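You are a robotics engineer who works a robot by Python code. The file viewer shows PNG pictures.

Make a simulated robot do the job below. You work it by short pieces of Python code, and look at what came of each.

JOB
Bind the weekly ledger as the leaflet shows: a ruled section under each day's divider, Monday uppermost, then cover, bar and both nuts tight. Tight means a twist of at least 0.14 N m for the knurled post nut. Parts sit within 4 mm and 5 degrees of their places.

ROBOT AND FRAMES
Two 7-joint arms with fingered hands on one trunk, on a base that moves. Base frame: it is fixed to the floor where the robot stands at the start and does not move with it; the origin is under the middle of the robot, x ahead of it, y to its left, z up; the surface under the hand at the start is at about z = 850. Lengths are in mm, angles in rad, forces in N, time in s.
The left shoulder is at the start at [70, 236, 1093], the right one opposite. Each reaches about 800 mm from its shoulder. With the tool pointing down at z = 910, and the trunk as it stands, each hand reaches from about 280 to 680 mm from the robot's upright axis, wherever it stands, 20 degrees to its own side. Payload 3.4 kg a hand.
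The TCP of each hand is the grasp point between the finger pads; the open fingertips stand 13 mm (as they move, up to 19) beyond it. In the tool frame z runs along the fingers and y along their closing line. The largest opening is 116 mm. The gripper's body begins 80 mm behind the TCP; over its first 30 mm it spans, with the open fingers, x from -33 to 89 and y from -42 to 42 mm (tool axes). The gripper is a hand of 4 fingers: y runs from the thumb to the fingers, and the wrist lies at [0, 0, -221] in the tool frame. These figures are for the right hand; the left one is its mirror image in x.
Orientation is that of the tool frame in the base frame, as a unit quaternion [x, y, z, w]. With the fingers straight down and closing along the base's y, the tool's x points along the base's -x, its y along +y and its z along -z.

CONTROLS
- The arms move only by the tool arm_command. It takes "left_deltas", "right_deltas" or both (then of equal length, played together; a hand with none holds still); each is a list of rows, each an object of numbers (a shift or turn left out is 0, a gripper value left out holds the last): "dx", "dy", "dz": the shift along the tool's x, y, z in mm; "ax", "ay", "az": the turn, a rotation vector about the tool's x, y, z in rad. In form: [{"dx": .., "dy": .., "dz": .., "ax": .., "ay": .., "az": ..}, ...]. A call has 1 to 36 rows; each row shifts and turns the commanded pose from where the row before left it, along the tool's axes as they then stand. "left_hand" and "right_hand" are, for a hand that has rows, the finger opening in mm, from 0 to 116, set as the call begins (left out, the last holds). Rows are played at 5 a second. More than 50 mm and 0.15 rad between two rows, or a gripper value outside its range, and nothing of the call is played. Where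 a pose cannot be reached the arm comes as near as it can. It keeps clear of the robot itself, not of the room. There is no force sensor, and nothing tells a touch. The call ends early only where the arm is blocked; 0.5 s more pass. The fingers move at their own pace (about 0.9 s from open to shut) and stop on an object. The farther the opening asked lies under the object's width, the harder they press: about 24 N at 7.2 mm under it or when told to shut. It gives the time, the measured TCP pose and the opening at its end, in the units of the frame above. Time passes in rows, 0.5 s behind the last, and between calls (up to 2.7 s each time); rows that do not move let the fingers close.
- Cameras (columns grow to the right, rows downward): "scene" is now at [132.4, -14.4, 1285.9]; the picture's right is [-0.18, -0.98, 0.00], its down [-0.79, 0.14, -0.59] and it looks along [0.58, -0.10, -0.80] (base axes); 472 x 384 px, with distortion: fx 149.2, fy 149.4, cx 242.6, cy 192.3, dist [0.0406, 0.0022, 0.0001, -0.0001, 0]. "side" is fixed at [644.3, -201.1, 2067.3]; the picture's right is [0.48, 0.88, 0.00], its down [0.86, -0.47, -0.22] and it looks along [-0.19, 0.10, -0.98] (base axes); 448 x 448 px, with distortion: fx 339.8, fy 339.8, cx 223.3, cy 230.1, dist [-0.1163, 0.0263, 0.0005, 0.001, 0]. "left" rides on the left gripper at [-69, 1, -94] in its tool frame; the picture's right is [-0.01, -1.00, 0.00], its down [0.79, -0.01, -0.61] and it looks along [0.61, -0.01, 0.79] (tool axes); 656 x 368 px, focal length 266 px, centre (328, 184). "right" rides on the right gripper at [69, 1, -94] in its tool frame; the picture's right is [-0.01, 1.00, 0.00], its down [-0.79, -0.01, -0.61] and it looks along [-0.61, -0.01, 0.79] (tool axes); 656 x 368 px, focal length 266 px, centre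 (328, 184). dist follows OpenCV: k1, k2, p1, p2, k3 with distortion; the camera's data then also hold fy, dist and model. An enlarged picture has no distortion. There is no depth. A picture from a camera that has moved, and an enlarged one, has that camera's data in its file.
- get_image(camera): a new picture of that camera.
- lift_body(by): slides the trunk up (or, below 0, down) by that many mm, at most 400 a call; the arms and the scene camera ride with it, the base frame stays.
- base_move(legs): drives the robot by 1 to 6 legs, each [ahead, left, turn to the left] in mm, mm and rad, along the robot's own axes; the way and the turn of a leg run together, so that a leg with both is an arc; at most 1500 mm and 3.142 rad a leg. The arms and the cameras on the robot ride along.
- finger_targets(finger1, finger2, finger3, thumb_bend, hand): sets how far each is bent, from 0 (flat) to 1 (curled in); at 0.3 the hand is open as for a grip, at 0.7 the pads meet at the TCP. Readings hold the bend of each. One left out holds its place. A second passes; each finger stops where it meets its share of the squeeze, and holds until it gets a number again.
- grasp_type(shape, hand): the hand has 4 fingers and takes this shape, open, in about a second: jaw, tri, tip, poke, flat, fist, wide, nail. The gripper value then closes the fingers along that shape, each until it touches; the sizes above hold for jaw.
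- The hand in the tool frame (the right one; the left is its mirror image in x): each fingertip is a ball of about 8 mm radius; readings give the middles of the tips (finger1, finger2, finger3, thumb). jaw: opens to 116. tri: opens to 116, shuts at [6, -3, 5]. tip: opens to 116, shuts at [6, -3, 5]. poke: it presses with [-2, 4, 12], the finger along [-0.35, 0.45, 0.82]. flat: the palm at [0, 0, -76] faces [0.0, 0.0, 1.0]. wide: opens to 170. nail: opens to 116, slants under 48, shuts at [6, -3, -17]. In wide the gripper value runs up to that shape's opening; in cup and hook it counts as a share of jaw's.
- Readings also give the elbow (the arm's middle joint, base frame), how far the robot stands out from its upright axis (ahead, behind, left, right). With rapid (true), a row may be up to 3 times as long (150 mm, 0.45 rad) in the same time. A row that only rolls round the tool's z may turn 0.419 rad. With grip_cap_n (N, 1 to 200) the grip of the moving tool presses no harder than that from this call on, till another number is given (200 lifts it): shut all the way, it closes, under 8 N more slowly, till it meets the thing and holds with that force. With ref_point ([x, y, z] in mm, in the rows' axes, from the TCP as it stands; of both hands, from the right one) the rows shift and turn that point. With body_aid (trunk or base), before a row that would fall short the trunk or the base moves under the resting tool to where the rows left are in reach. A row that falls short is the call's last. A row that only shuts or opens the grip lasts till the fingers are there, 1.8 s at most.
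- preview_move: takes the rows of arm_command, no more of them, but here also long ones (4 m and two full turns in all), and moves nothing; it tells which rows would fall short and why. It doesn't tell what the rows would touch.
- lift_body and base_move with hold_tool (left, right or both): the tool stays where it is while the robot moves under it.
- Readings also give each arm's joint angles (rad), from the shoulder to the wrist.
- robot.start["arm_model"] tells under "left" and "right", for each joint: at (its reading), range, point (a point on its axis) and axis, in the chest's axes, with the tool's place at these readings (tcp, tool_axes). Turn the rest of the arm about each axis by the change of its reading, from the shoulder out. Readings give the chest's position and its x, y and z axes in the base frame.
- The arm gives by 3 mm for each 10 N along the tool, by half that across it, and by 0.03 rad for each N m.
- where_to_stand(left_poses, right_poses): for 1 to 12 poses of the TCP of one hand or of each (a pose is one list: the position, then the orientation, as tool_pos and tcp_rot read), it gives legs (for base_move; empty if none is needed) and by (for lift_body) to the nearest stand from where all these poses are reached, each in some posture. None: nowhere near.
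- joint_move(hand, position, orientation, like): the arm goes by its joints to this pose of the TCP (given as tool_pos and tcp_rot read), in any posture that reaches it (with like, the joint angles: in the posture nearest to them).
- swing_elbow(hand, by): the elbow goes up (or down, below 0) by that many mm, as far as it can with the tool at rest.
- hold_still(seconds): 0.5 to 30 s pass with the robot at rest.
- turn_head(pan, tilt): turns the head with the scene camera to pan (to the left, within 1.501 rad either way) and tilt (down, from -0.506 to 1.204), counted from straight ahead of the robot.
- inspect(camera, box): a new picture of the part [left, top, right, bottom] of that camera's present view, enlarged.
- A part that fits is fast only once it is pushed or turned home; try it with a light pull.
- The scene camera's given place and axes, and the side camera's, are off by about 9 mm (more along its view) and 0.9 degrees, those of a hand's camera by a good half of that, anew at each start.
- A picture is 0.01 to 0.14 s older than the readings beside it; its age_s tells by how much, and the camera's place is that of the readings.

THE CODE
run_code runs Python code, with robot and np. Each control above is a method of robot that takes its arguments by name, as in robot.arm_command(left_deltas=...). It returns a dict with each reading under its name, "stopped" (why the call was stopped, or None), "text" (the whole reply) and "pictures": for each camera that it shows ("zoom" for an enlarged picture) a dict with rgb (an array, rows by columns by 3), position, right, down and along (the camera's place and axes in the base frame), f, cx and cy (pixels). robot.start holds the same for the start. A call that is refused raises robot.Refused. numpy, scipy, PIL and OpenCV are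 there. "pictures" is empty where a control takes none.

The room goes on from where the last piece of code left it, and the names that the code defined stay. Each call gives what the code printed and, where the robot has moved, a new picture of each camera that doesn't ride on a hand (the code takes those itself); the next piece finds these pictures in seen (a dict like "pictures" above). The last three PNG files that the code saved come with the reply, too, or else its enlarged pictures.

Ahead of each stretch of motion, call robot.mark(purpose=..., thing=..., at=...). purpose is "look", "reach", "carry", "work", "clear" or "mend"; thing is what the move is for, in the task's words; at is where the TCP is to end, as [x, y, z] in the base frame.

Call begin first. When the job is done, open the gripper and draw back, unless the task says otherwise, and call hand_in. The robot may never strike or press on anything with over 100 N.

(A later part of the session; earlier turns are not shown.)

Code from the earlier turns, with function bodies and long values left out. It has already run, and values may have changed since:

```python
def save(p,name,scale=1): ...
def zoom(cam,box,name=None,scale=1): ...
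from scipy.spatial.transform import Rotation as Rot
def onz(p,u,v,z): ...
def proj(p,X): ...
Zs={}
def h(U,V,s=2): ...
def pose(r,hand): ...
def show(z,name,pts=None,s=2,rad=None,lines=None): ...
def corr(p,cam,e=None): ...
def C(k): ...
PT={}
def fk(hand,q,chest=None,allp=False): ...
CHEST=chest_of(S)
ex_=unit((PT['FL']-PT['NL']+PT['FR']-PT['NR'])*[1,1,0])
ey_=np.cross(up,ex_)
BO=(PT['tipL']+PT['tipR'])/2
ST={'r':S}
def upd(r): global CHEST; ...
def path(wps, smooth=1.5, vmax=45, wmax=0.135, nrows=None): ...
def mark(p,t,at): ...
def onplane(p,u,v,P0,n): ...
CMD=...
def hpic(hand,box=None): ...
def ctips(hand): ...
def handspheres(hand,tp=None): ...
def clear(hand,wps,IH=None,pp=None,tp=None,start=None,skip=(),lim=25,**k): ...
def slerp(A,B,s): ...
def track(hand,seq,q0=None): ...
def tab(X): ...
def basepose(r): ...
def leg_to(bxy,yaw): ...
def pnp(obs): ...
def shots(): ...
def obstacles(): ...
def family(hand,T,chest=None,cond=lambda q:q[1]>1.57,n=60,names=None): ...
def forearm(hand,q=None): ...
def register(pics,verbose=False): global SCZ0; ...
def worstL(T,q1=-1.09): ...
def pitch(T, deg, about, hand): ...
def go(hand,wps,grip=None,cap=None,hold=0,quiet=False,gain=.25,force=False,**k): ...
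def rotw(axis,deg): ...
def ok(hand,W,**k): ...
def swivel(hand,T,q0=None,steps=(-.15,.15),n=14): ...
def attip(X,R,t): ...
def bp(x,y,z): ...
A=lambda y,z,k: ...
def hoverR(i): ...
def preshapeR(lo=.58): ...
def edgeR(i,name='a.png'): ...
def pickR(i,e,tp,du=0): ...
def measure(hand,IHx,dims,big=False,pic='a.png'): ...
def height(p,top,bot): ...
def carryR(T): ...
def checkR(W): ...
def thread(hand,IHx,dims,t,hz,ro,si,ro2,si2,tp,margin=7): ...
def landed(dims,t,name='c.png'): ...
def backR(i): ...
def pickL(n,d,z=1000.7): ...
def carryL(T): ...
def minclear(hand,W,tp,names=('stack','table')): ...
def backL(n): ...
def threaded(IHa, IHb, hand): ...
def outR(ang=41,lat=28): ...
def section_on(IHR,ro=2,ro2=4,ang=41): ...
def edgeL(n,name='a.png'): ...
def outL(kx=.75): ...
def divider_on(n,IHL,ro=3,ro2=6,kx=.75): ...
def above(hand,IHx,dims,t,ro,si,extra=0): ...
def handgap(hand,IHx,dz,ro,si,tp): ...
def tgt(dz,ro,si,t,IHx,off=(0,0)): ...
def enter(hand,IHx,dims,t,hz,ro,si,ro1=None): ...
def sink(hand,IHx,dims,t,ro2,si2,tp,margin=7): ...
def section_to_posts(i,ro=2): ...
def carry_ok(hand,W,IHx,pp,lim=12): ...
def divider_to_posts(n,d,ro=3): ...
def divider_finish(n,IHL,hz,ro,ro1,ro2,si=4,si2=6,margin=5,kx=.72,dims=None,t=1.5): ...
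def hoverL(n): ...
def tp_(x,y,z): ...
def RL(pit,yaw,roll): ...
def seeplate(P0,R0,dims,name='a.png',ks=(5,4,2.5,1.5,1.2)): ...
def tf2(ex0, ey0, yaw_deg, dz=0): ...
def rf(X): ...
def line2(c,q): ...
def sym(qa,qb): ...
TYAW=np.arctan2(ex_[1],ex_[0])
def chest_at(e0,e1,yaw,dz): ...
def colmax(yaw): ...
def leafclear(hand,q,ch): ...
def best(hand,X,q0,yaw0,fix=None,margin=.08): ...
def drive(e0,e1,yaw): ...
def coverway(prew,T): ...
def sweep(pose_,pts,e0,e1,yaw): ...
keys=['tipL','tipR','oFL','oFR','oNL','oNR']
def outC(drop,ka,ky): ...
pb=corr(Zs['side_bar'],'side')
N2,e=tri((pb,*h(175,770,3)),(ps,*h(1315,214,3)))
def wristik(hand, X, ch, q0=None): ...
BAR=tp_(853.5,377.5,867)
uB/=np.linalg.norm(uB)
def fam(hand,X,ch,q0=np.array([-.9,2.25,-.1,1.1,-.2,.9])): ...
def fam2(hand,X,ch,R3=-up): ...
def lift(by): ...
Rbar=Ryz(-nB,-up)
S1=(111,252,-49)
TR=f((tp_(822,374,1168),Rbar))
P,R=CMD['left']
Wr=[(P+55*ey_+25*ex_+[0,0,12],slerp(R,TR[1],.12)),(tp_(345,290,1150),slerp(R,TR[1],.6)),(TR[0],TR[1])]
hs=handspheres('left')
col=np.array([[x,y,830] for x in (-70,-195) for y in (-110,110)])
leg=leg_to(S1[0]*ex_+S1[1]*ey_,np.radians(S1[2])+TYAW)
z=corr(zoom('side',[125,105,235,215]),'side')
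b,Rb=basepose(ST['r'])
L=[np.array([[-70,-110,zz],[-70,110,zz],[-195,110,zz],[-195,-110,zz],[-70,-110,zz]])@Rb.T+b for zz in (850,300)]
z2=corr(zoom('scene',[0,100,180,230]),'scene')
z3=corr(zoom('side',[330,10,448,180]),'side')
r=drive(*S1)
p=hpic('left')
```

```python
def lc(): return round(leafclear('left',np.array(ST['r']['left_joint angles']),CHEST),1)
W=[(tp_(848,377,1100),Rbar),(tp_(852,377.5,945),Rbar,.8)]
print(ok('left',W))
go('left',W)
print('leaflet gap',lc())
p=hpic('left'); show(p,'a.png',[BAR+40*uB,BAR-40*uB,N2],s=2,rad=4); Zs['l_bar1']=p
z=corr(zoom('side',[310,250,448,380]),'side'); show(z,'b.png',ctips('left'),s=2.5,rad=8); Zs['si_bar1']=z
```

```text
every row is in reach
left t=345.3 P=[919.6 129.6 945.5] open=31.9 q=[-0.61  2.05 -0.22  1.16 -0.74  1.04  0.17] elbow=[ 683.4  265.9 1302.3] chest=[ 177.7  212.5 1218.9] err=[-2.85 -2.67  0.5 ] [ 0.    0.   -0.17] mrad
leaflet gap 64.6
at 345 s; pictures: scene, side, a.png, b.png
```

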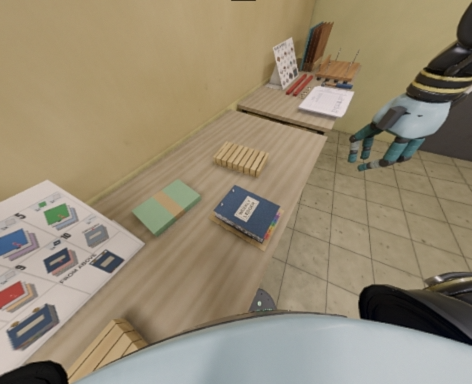

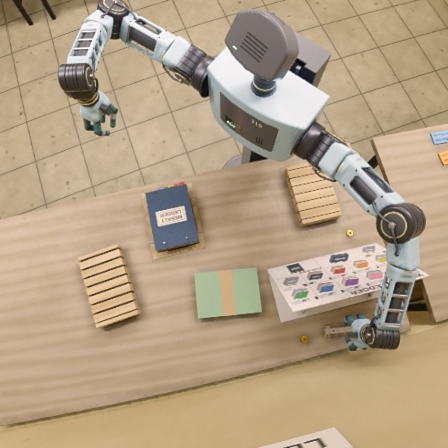

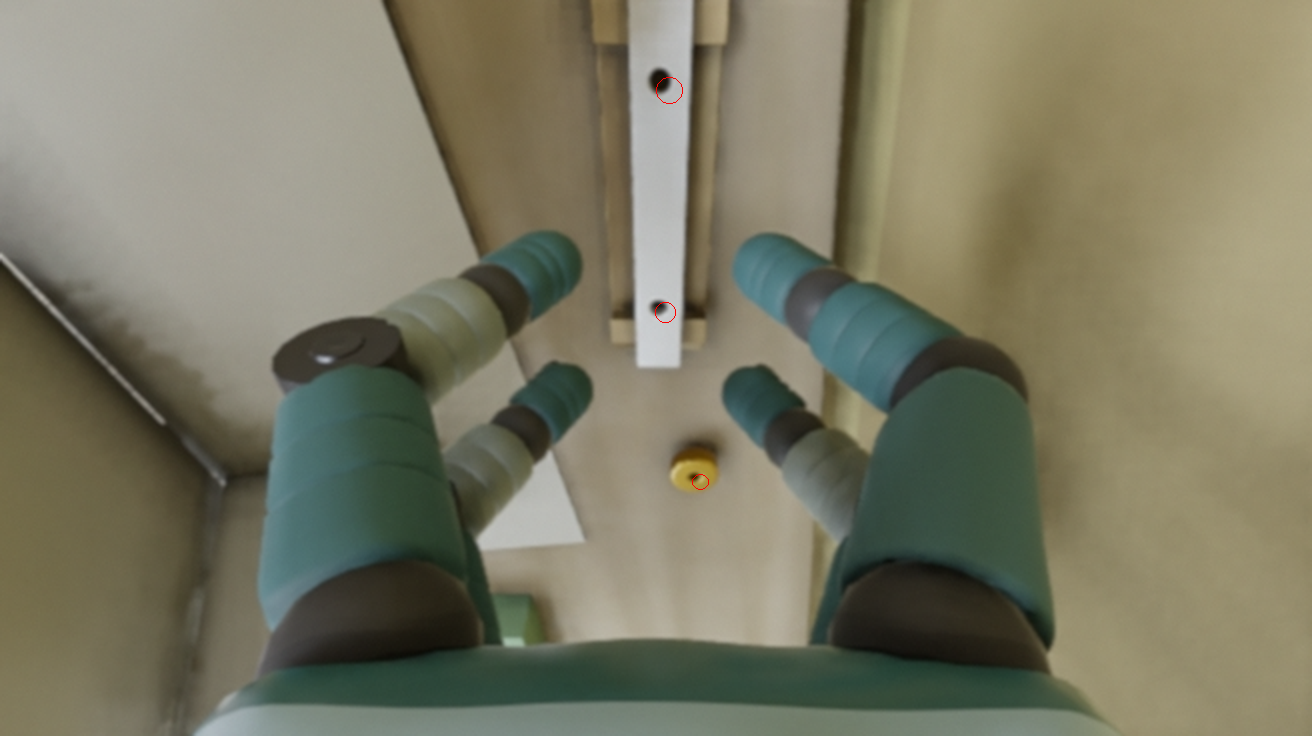

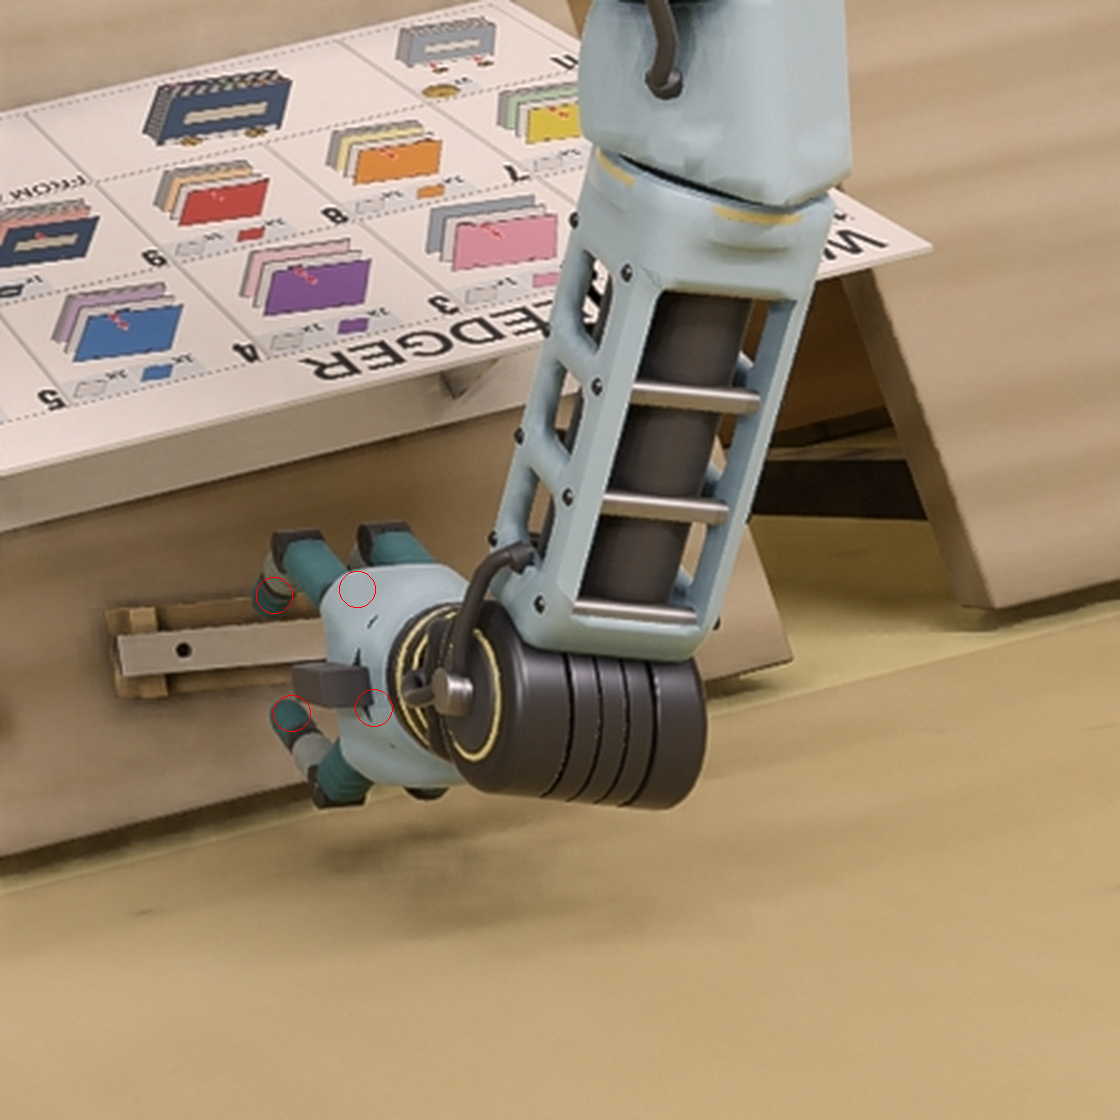

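```python
za=hpic('left',[275,0,385,100]); zb=hpic('left',[275,135,385,255])
save(za,'a.png',2); save(zb,'b.png',2); print(za['rgb'].shape,za['f'],zb['f'],tab(za['position']))
```

```text
(368, 656, 3) 977.2 814.3 [ 860.33  448.52 1049.78]
at 345 s; pictures: a.png, b.png
```

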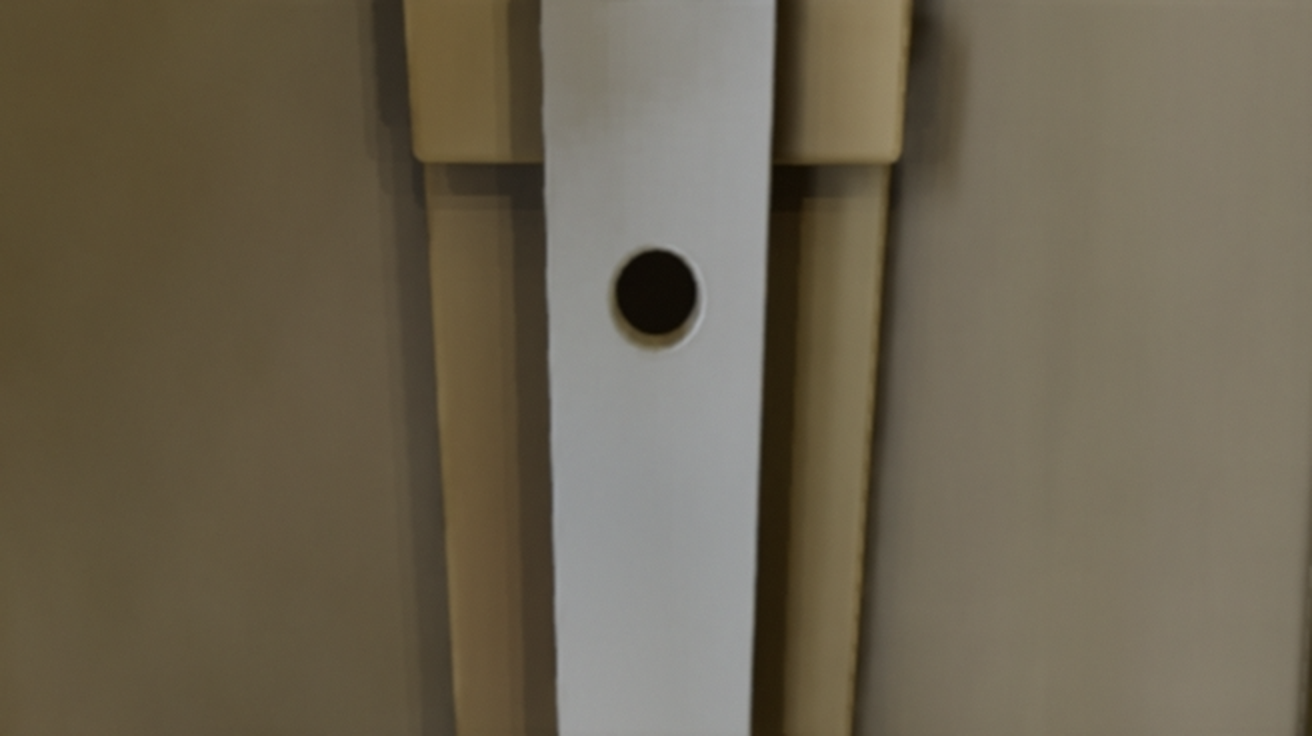

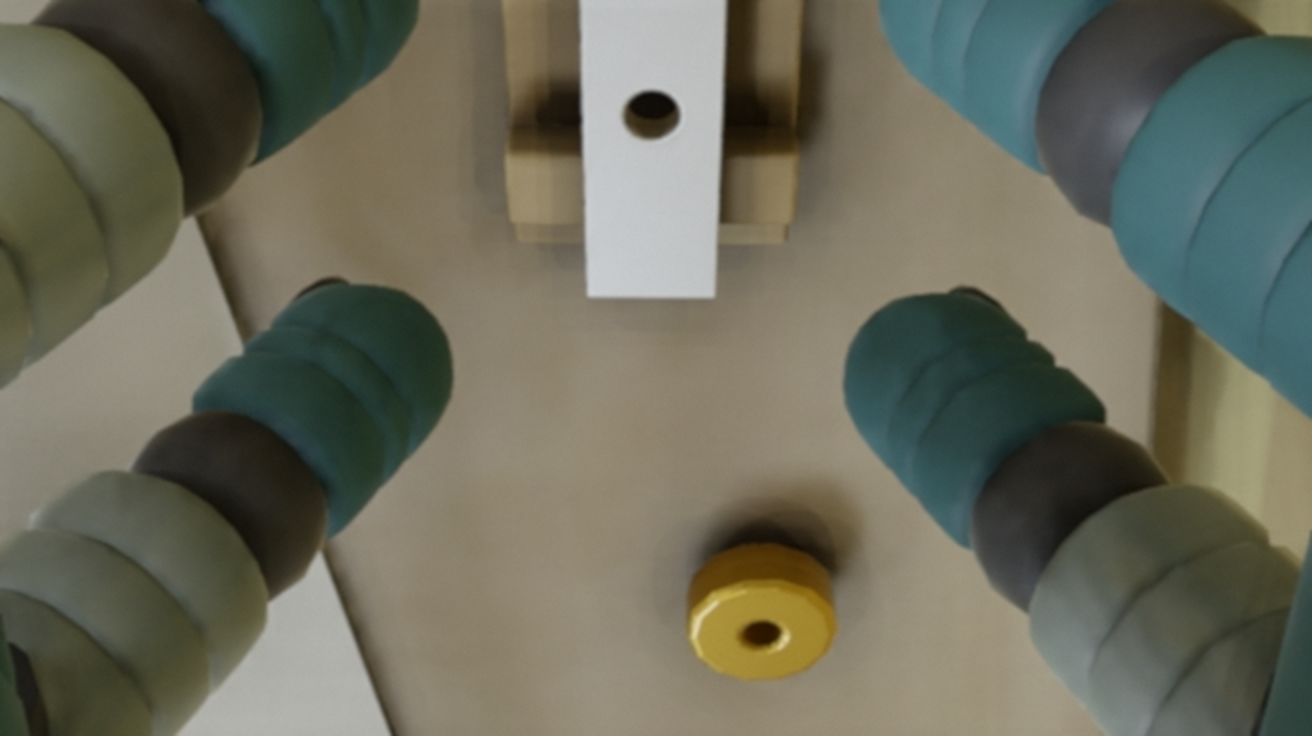

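```python
for z in (862,865,868,871):
    A=onz(za,*h(657.5,298,2),z); Bh=onz(zb,*h(652,115,2),z); E=onz(zb,*h(651.5,297,2),z); n=onz(zb,*h(763,634,2),z-2)
    w=np.linalg.norm(onz(za,*h(547,298,2),z)-onz(za,*h(766,298,2),z)); hd=np.linalg.norm(onz(za,*h(610,298,2),z)-onz(za,*h(705,298,2),z))
    print(z,tab(A),tab(Bh),'spacing %.1f end %.1f nutdist %.1f w %.1f hole %.1f'%(np.linalg.norm(A-Bh),np.linalg.norm(A-E),np.linalg.norm((n-A)[:2]),w,hd),tab(n))
print('side: nutdist',[round(float(np.linalg.norm((N2-onz(pb,*h(1064,594,3),z))[:2])),1) for z in (862,865,868,871)])
# thickness from the lower rim of the holes
for z in (866,):
    A=onz(za,*h(657.5,298,2),z); Bh=onz(zb,*h(652,115,2),z)
    for t in (3,4,5,6): print(t,(proj(za,A-[0,0,t]-3.9*uB)[0]+.5)*2-.5,(proj(zb,Bh-[0,0,t]-3.9*uB)[0]+.5)*2-.5)
print('nut dia',np.linalg.norm(onz(zb,*h(689,622,2),861)-onz(zb,*h(836,622,2),861)),'hole',np.linalg.norm(onz(zb,*h(743,634,2),864)-onz(zb,*h(783,634,2),864)))
```

```text
862 [856.83 419.06 862.  ] [844.88 337.4  862.  ] spacing 82.5 end 113.0 nutdist 189.0 w 18.7 hole 8.1 [849.42 230.2  860.  ]
865 [856.88 419.53 865.  ] [845.13 339.17 865.  ] spacing 81.2 end 111.2 nutdist 186.0 w 18.4 hole 8.0 [849.59 233.65 863.  ]
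868 [856.94 420.   868.  ] [845.38 340.95 868.  ] spacing 79.9 end 109.4 nutdist 183.0 w 18.1 hole 7.9 [849.76 237.1  866.  ]
871 [856.99 420.47 871.  ] [845.63 342.73 871.  ] spacing 78.6 end 107.6 nutdist 180.1 w 17.8 hole 7.7 [849.94 240.55 869.  ]
side: nutdist [188.2, 187.1, 186.0, 184.9]
3 [657.06 342.64] [651.84 128.64]
4 [657.03 340.39] [651.84 124.74]
5 [657.   338.15] [651.84 120.86]
6 [656.97 335.93] [651.84 117.02]
nut dia 25.22251646042264 hole 6.7991959060199285
at 345 s; pictures: none, as the robot has not moved
```

```python
A=onz(za,*h(657.5,298,2),867); Bh=onz(zb,*h(652,115,2),867); BARh=(A+Bh)/2
M=pose(ST['r'],'left'); off=CMD['left'][0]-M[0]; print(tab(BARh),off)
Tg=(np.r_[BARh[:2],869]+.6*off*[1,1,0],Rbar)
W=[(Tg[0]+[0,0,40],Rbar,.6),(*Tg,.3)]
q=track('left',path([CMD['left']]+W))[-1]; print(q,leafclear('left',q,CHEST),ok('left',W))
go('left',W,gain=0)
print('leaflet gap',lc(),ST['r']['left_fingertips'])
p=hpic('left',[228,40,428,260]); save(p,'a.png',2); Zs['l_bar2']=p
```

```text
[851.11 380.1  867.  ] [ 2.14  2.01 -0.38]
[-1.02  2.02  0.02  1.02 -0.66  0.92  0.1 ] 14.904939182121481 every row is in reach
left t=347.2 P=[923.7 135.2 868.4] open=31.9 q=[-1.01  2.    0.02  1.03 -0.68  0.92  0.11] elbow=[ 693.4  249.5 1255.2] chest=[ 177.8  212.3 1218.9] err=[ 0.12 -1.02 -0.6 ] [ 1.68  1.09 -0.17] mrad
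leaflet gap 14.1 [[-18.6, 24.7, 4.5], [18.2, 24.9, 5.3], [19.1, -24.6, 4.5], [-17.6, -25.5, 5.7]]
at 347 s; pictures: scene, side, a.png
```

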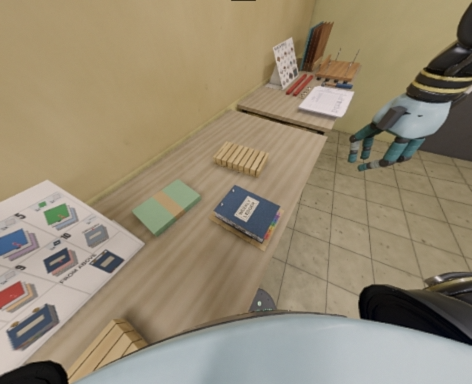

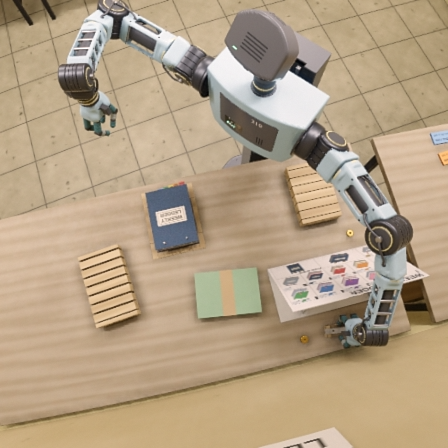

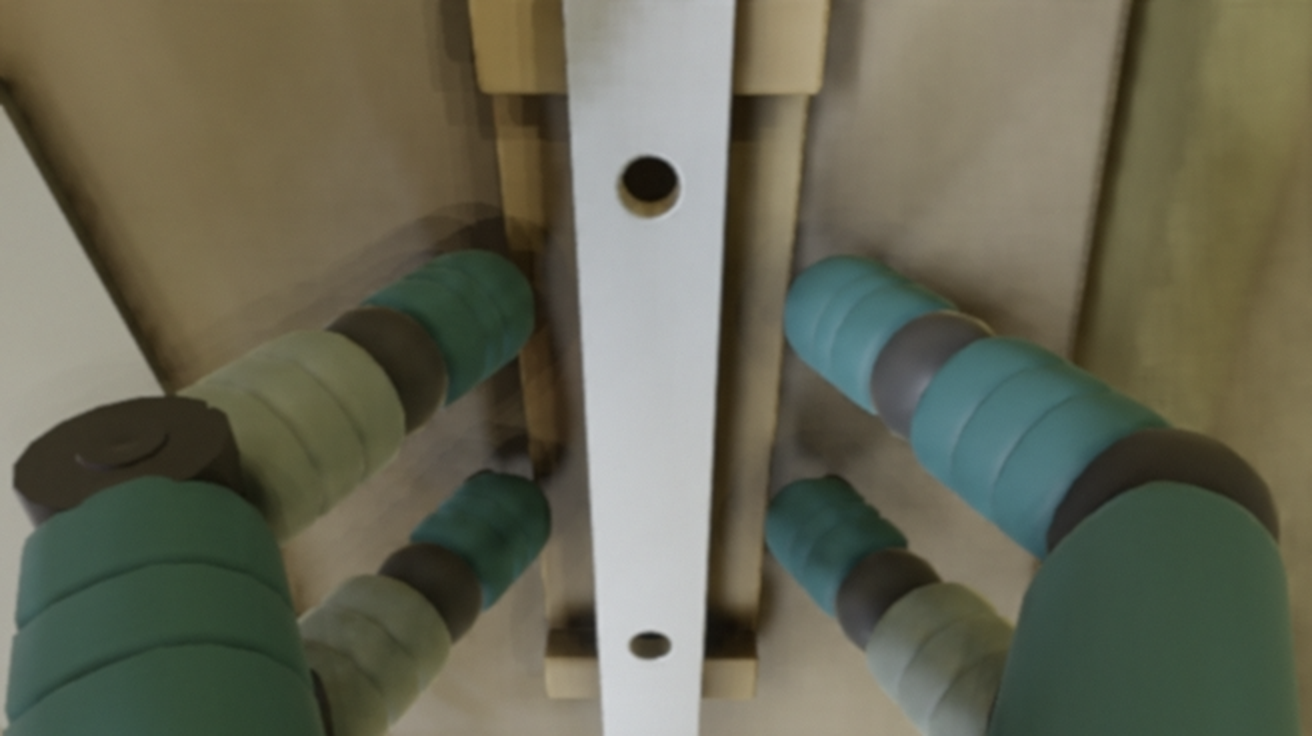

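```python
p=Zs['l_bar2']; M=pose(ST['r'],'left')
for z in (864,866,868,870):
    A=onz(p,*h(649,185,2),z); Bh=onz(p,*h(650,645,2),z); w=np.linalg.norm(onz(p,*h(571,185,2),z)-onz(p,*h(727,185,2),z))
    print(z,(A-M[0])@M[1],(Bh-M[0])@M[1],round(np.linalg.norm(A-Bh),1),round(w,2))
show(p,'a.png',ctips('left'),s=2,rad=8)
```

```text
864 [-35.77   3.31   4.44] [47.48  3.33  4.35] 83.3 19.3
866 [-36.46   3.29   2.45] [45.28  3.31  2.36] 81.7 18.95
868 [-37.15   3.27   0.45] [43.07  3.29  0.36] 80.2 18.59
870 [-37.83   3.25  -1.55] [40.87  3.27 -1.64] 78.7 18.24
at 347 s; pictures: a.png
```

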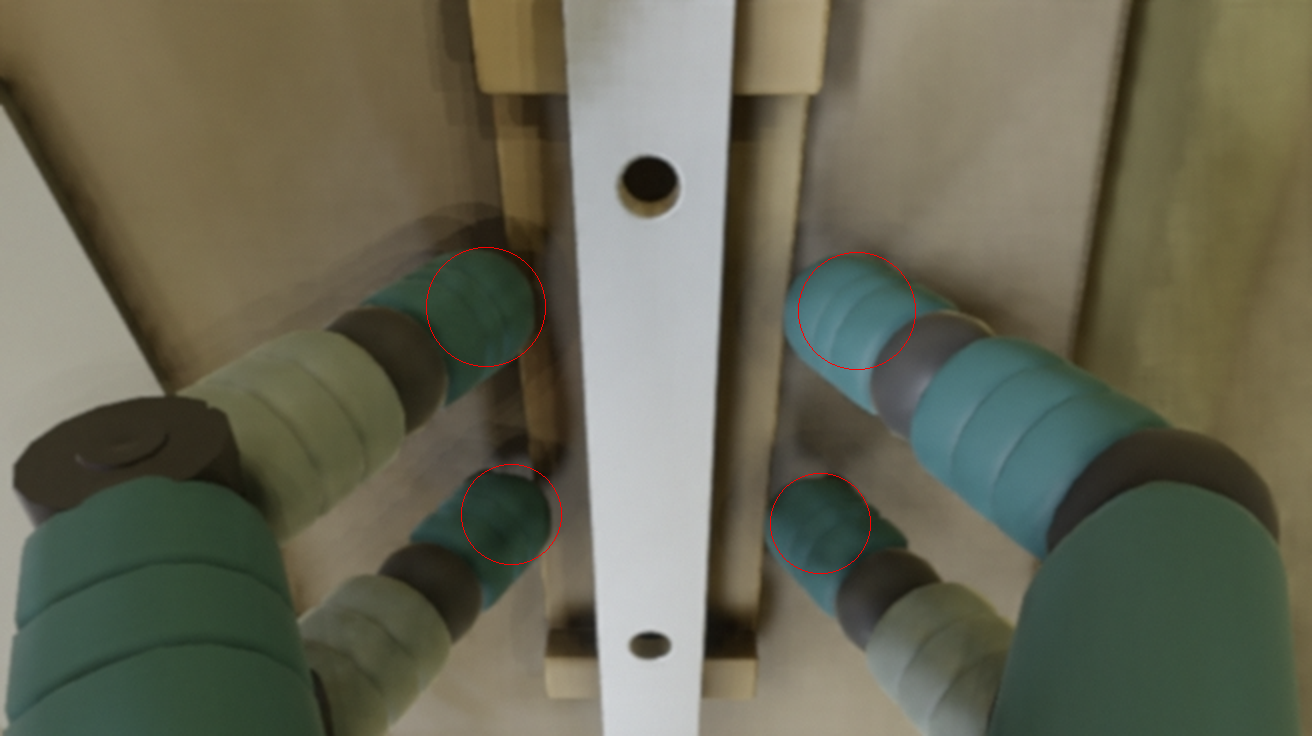

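```python
P,R=CMD['left']; T=(P+R@np.array([1.5,1.5,-1.7]),R)
go('left',[T],gain=0,smooth=.01,quiet=True)
r=upd(robot.arm_command(left_deltas=[{'dx':0.}],left_hand=0.,grip_cap_n=16)); print(r['left_opening'],r['left_fingertips'])
p=hpic('left',[228,40,428,260]); save(p,'a.png',2); Zs['l_bar3']=p
```

```text
12.7 [[-18.9, 15.7, 4.7], [19.1, 12.7, 5.1], [19.1, -15.4, 4.1], [-18.1, -11.8, 3.4]]
at 349 s; pictures: scene, side, a.png
```

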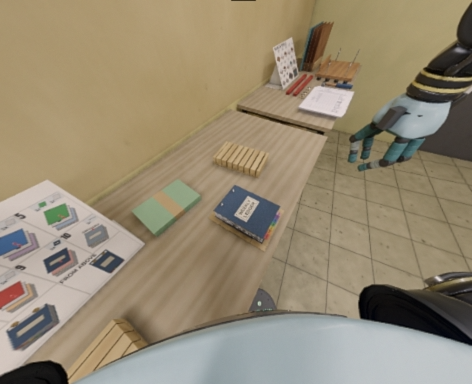

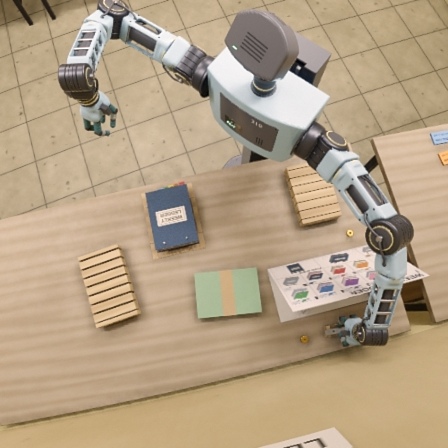

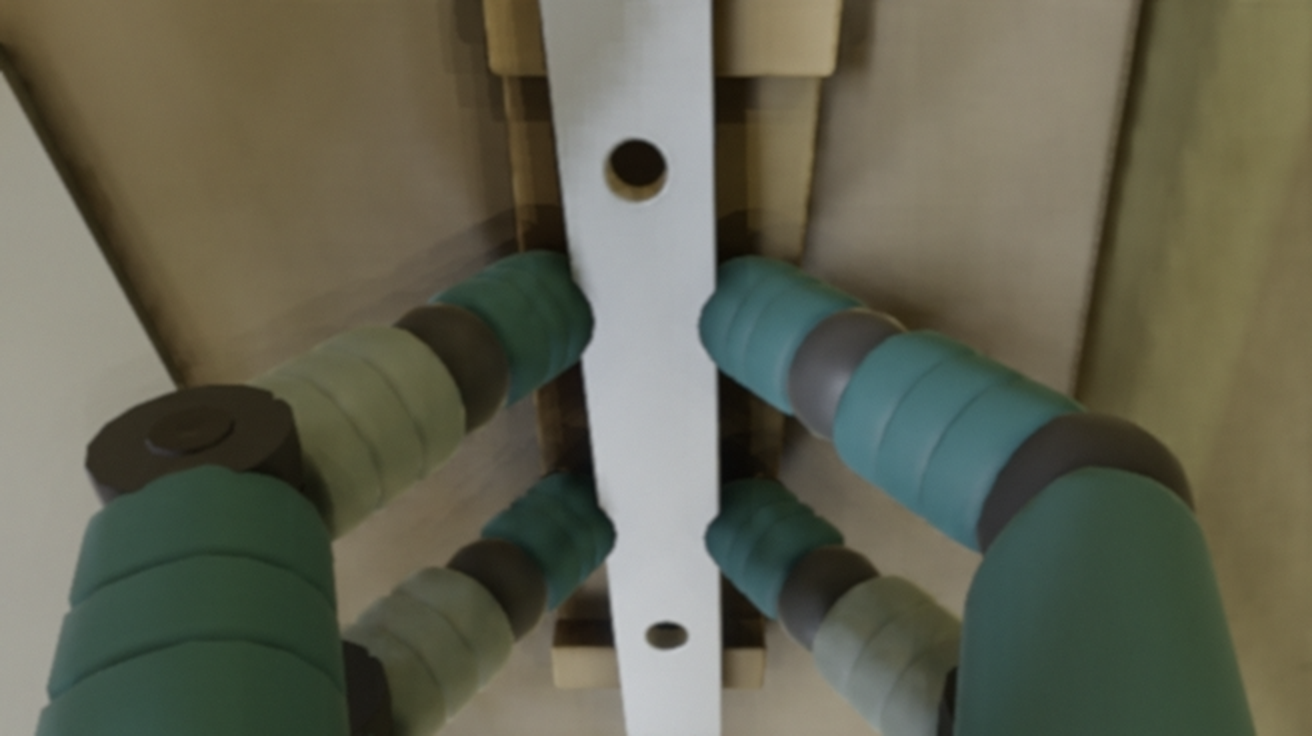

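```python
def barhand(p,a,b):
    M=pose(ST['r'],'left'); best=None
    for zt in np.arange(-6,10,.1):
        A=onplane(p,*a,M[0]+zt*M[1][:,2],M[1][:,2]); B=onplane(p,*b,M[0]+zt*M[1][:,2],M[1][:,2]); e=abs(np.linalg.norm(A-B)-80.2)
        if best is None or e<best[0]: best=(e,(A-M[0])@M[1],(B-M[0])@M[1])
    return best[1:]
print(barhand(Zs['l_bar3'],h(636,170,2),h(666,635,2)))
mark('carry','bar',BO)
P,R=CMD['left']; go('left',[(P+[0,0,30],R,.25)],gain=0,smooth=1)
print(ST['r']['left_opening'],ST['r']['left_fingertips'])
p=hpic('left',[228,40,428,260]); save(p,'a.png',2); Zs['l_bar4']=p
```

```text
(array([-38.13,   4.13,   0.7 ]), array([41.92, -0.18,  0.7 ]))
left t=350.5 P=[922.6 135.2 901.5] open=12.7 q=[-0.8   2.   -0.1   1.1  -0.73  0.97  0.15] elbow=[ 690.   261.7 1277.1] chest=[ 177.9  212.3 1218.9] err=[ 1.   -0.26  0.8 ] [ 0.    0.   -0.17] mrad
12.7 [[-18.9, 15.7, 4.7], [19.1, 12.7, 5.1], [19.1, -15.4, 4.1], [-18.1, -11.8, 3.4]]
at 351 s; pictures: scene, side, a.png
```

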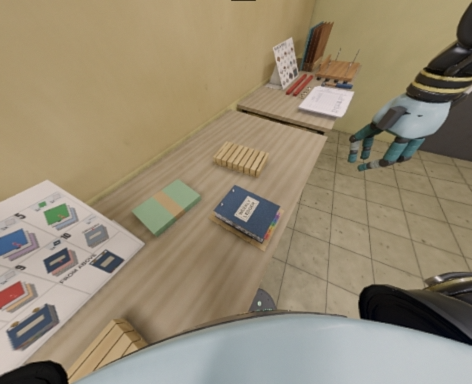

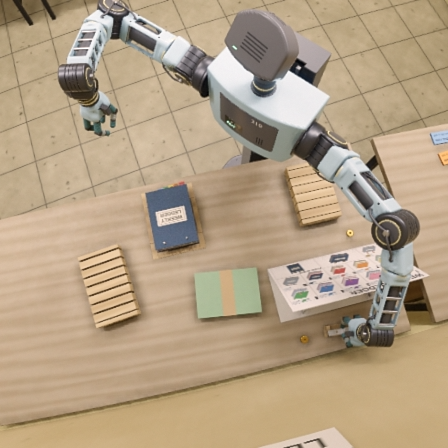

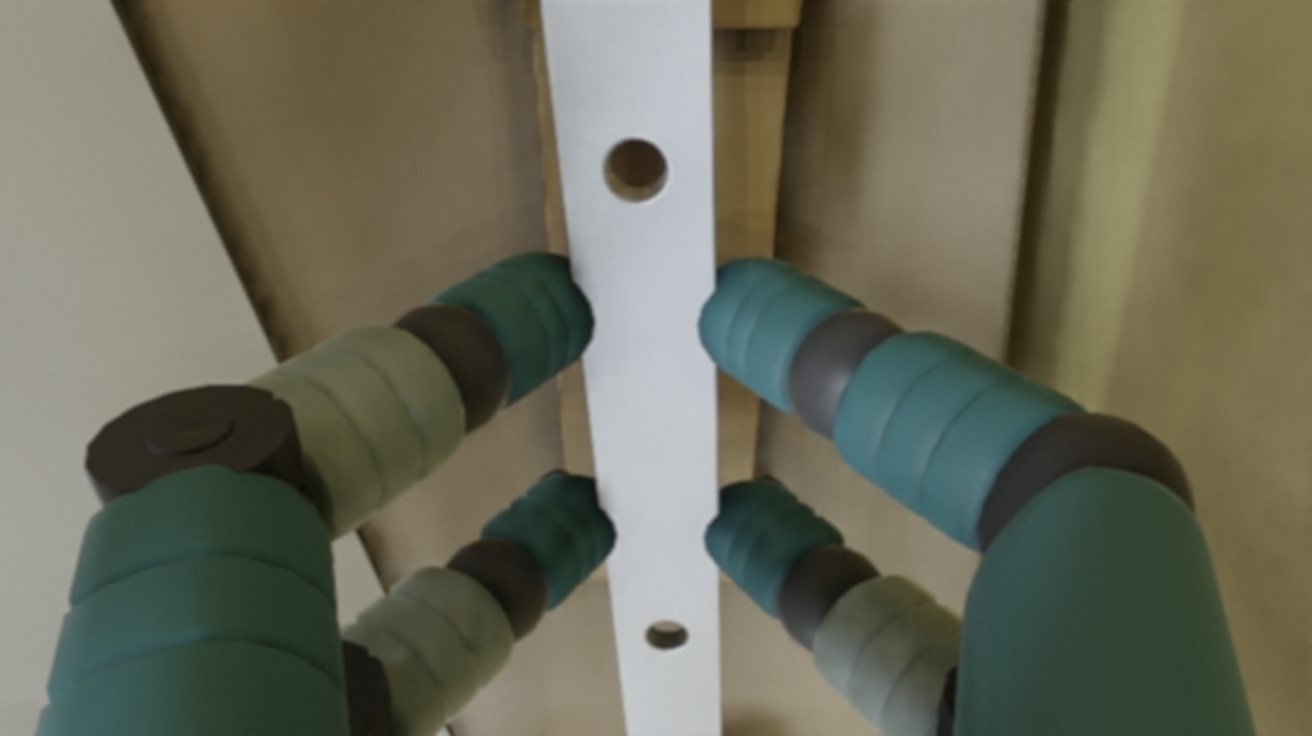

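```python
for e0,e1,yw in [(-60,0,-60),(-20,100,-60),(-20,100,-68),(-20,60,-60),(0,60,-58),(-20,60,-52),(0,100,-62),(20,100,-62),(0,130,-66),(-40,40,-52)]:
    ch=chest_at(e0,e1,yw,125); out=[wristik('left',X,ch) for X in (tp_(421,-87,925),tp_(421,-167,925),tp_(527,500,866),tp_(527,500,960))]
    print((e0,e1,yw),[round(float(m),2) for m,q in out],out[1][1],out[2][1])
```

```text
(-60, 0, -60) [0.22, 0.42, -437.04, -2.1] [-0.63  2.08  0.22  2.09 -1.42  0.97] [-438.19   20.83 -329.79   44.38 -157.22 -394.68]
(-20, 100, -60) [0.37, 0.17, -9.0, -5.27] [-0.98  2.4   0.58  1.86 -1.26  0.95] [ 15.62  -3.39 -20.45  -6.09   9.87  -2.17]
(-20, 100, -68) [0.25, 0.37, 0.29, -2.79] [-0.79  2.2   0.36  2.01 -1.34  0.94] [-0.87  0.35  1.74  1.27 -2.34  1.72]
(-20, 60, -60) [0.25, 0.28, -34.65, -16.22] [-0.87  2.29  0.48  2.01 -1.34  0.93] [-10.53 -35.05  17.16   1.21  16.85  -4.76]
(0, 60, -58) [0.22, 0.22, -49.32, -29.73] [-0.93  2.35  0.56  2.03 -1.35  0.94] [49.38 51.89 14.14 11.64 41.93 -5.22]
(-20, 60, -52) [0.32, 0.1, -9.0, -1.81] [-1.05  2.46  0.69  1.87 -1.28  0.97] [12.61 13.33 -1.64 37.9  -9.35 21.41]
(0, 100, -62) [0.29, 0.2, -26472.93, -26.53] [-0.95  2.36  0.56  1.95 -1.3   0.94] [ -2784.96    459.1   24581.01    -99.08 -26475.79   1714.09]
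(20, 100, -62) [0.24, 0.19, -2.65, -3.72] [-0.97  2.38  0.6   1.99 -1.33  0.95] [-0.14  0.71 -0.89  5.16 -0.31  1.78]
(0, 130, -66) [0.32, 0.21, -61.83, -9.0] [-0.94  2.35  0.53  1.9  -1.27  0.94] [ 15.07   2.87 -20.19  64.35  -5.69  29.53]
(-40, 40, -52) [0.37, 0.16, -8.57, -2.44] [-0.99  2.41  0.61  1.89 -1.28  0.95] [-9.72  2.46 11.13  7.42 -2.93  1.84]
at 351 s; pictures: none, as the robot has not moved
```

```python
def basecheck(S):
    b,Rb=basepose(ST['r']); col=np.array([[x,y,830] for x in (-70,-195) for y in (-110,110)]); cor=np.array([[x,y,0] for x in (-153,120) for y in (-125,125)])
    leg=leg_to(S[0]*ex_+S[1]*ey_,np.radians(S[2])+TYAW); cm=-1e9; fm=1e9
    for s in np.linspace(.02,1,30):
        th=leg[2]*s+1e-9; V=np.array([[np.sin(th),-(1-np.cos(th))],[1-np.cos(th),np.sin(th)]])/th; d=np.r_[V@(np.array(leg[:2])*s),0]
        Rz=Rot.from_euler('z',th).as_matrix(); cm=max(cm,(((col@Rz.T+d)@Rb.T+b)@ex_).max()); fm=min(fm,555-110-(((cor@Rz.T+d)@Rb.T+b)@ey_).max())
    print('column to table edge %.0f, base to leg frame %.0f'%(170-cm,fm))
SB=(-40,40,-59)
P,R=CMD['left']
W=[(tp_(848,378,1060),R),(tp_(825,372,1168),R)]
q=track('left',path([CMD['left']]+W)); print(min(leafclear('left',x,CHEST) for x in q))
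go('left',W,gain=.25)
PBAR=np.array([[x,y,z] for x in np.linspace(-70,70,8) for y in (-9,9) for z in (0,6)])
sweep(CMD['left'],np.r_[PBAR,handspheres('left')[:,:3]],*SB); basecheck(SB)
r=drive(*SB); print(tab(pose(r,'left')[0]),r['left_opening'])
p=hpic('left',[228,40,428,260]); save(p,'a.png',1.5)
```

```text
44.21656588163674
left t=352.6 P=[ 896.6  133.9 1168.8] open=12.9 q=[-0.15  2.33 -0.37  1.14 -0.67  1.49  0.16] elbow=[ 626.4  287.1 1394.8] chest=[ 177.8  212.4 1217.8] err=[ 1.63 -0.4   0.8 ] [ 1.09 -1.68 -0.17] mrad
{'leaflet': 44}
column to table edge 23, base to leg frame -0
leg [  83.79 -247.33   -0.17] stopped None now [-44.46  39.42   0.  ] -59.20624540183464
left reading - carried [ 3.28 -4.18 -1.4 ] [0.55 3.13 2.08]
right reading - carried [ 2.22 -0.46  1.74] [0.24 4.55 2.14]
[ 683.77   32.67 1166.8 ] 12.2
at 355 s; pictures: scene, side, a.png
```

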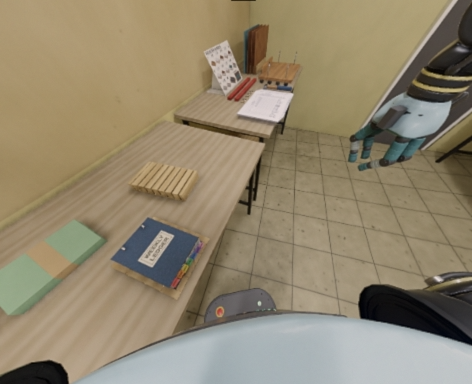

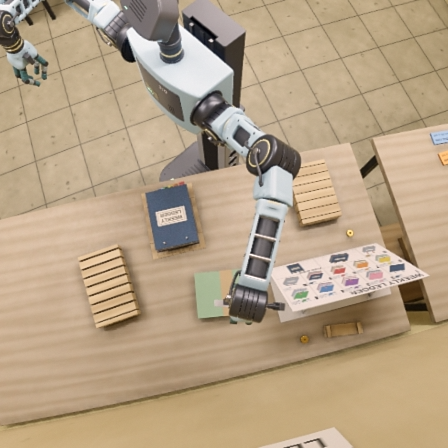

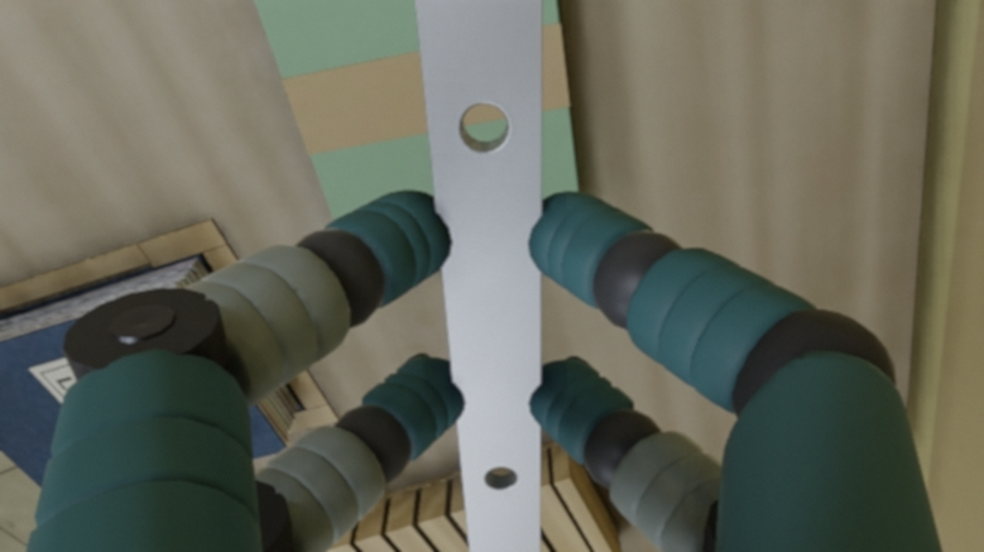

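```python
BOXA=[95,195,225,301]; BOXB=[93,203,172,267]
Zs['sc_A']=zoom('scene',BOXA); Zs['sc_B']=zoom('scene',BOXB)
show(C('sc_A'),'a.png',[PT[k] for k in keys],s=3)
show(C('sc_B'),'b.png',[PT[k] for k in keys],s=3)
for k in keys: print(k,(proj(C('sc_A'),PT[k])[0]+.5)*3-.5,(proj(C('sc_B'),PT[k])[0]+.5)*3-.5)
print(tab(Zs['sc_A']['position']),Zs['sc_B']['f'])
```

```text
tipL [293.23 570.56] [514.95 799.57]
tipR [494.38 332.82] [846.4  407.83]
oFL [187.89 769.79] [ 341.37 1127.86]
oFR [622.73 241.72] [1057.9   257.71]
oNL [ 887.02 1136.  ] [1493.39 1731.29]
oNR [1229.44  485.59] [2057.61  659.56]
[  14.26  -81.59 1411.2 ] 907.1
at 355 s; pictures: a.png, b.png
```

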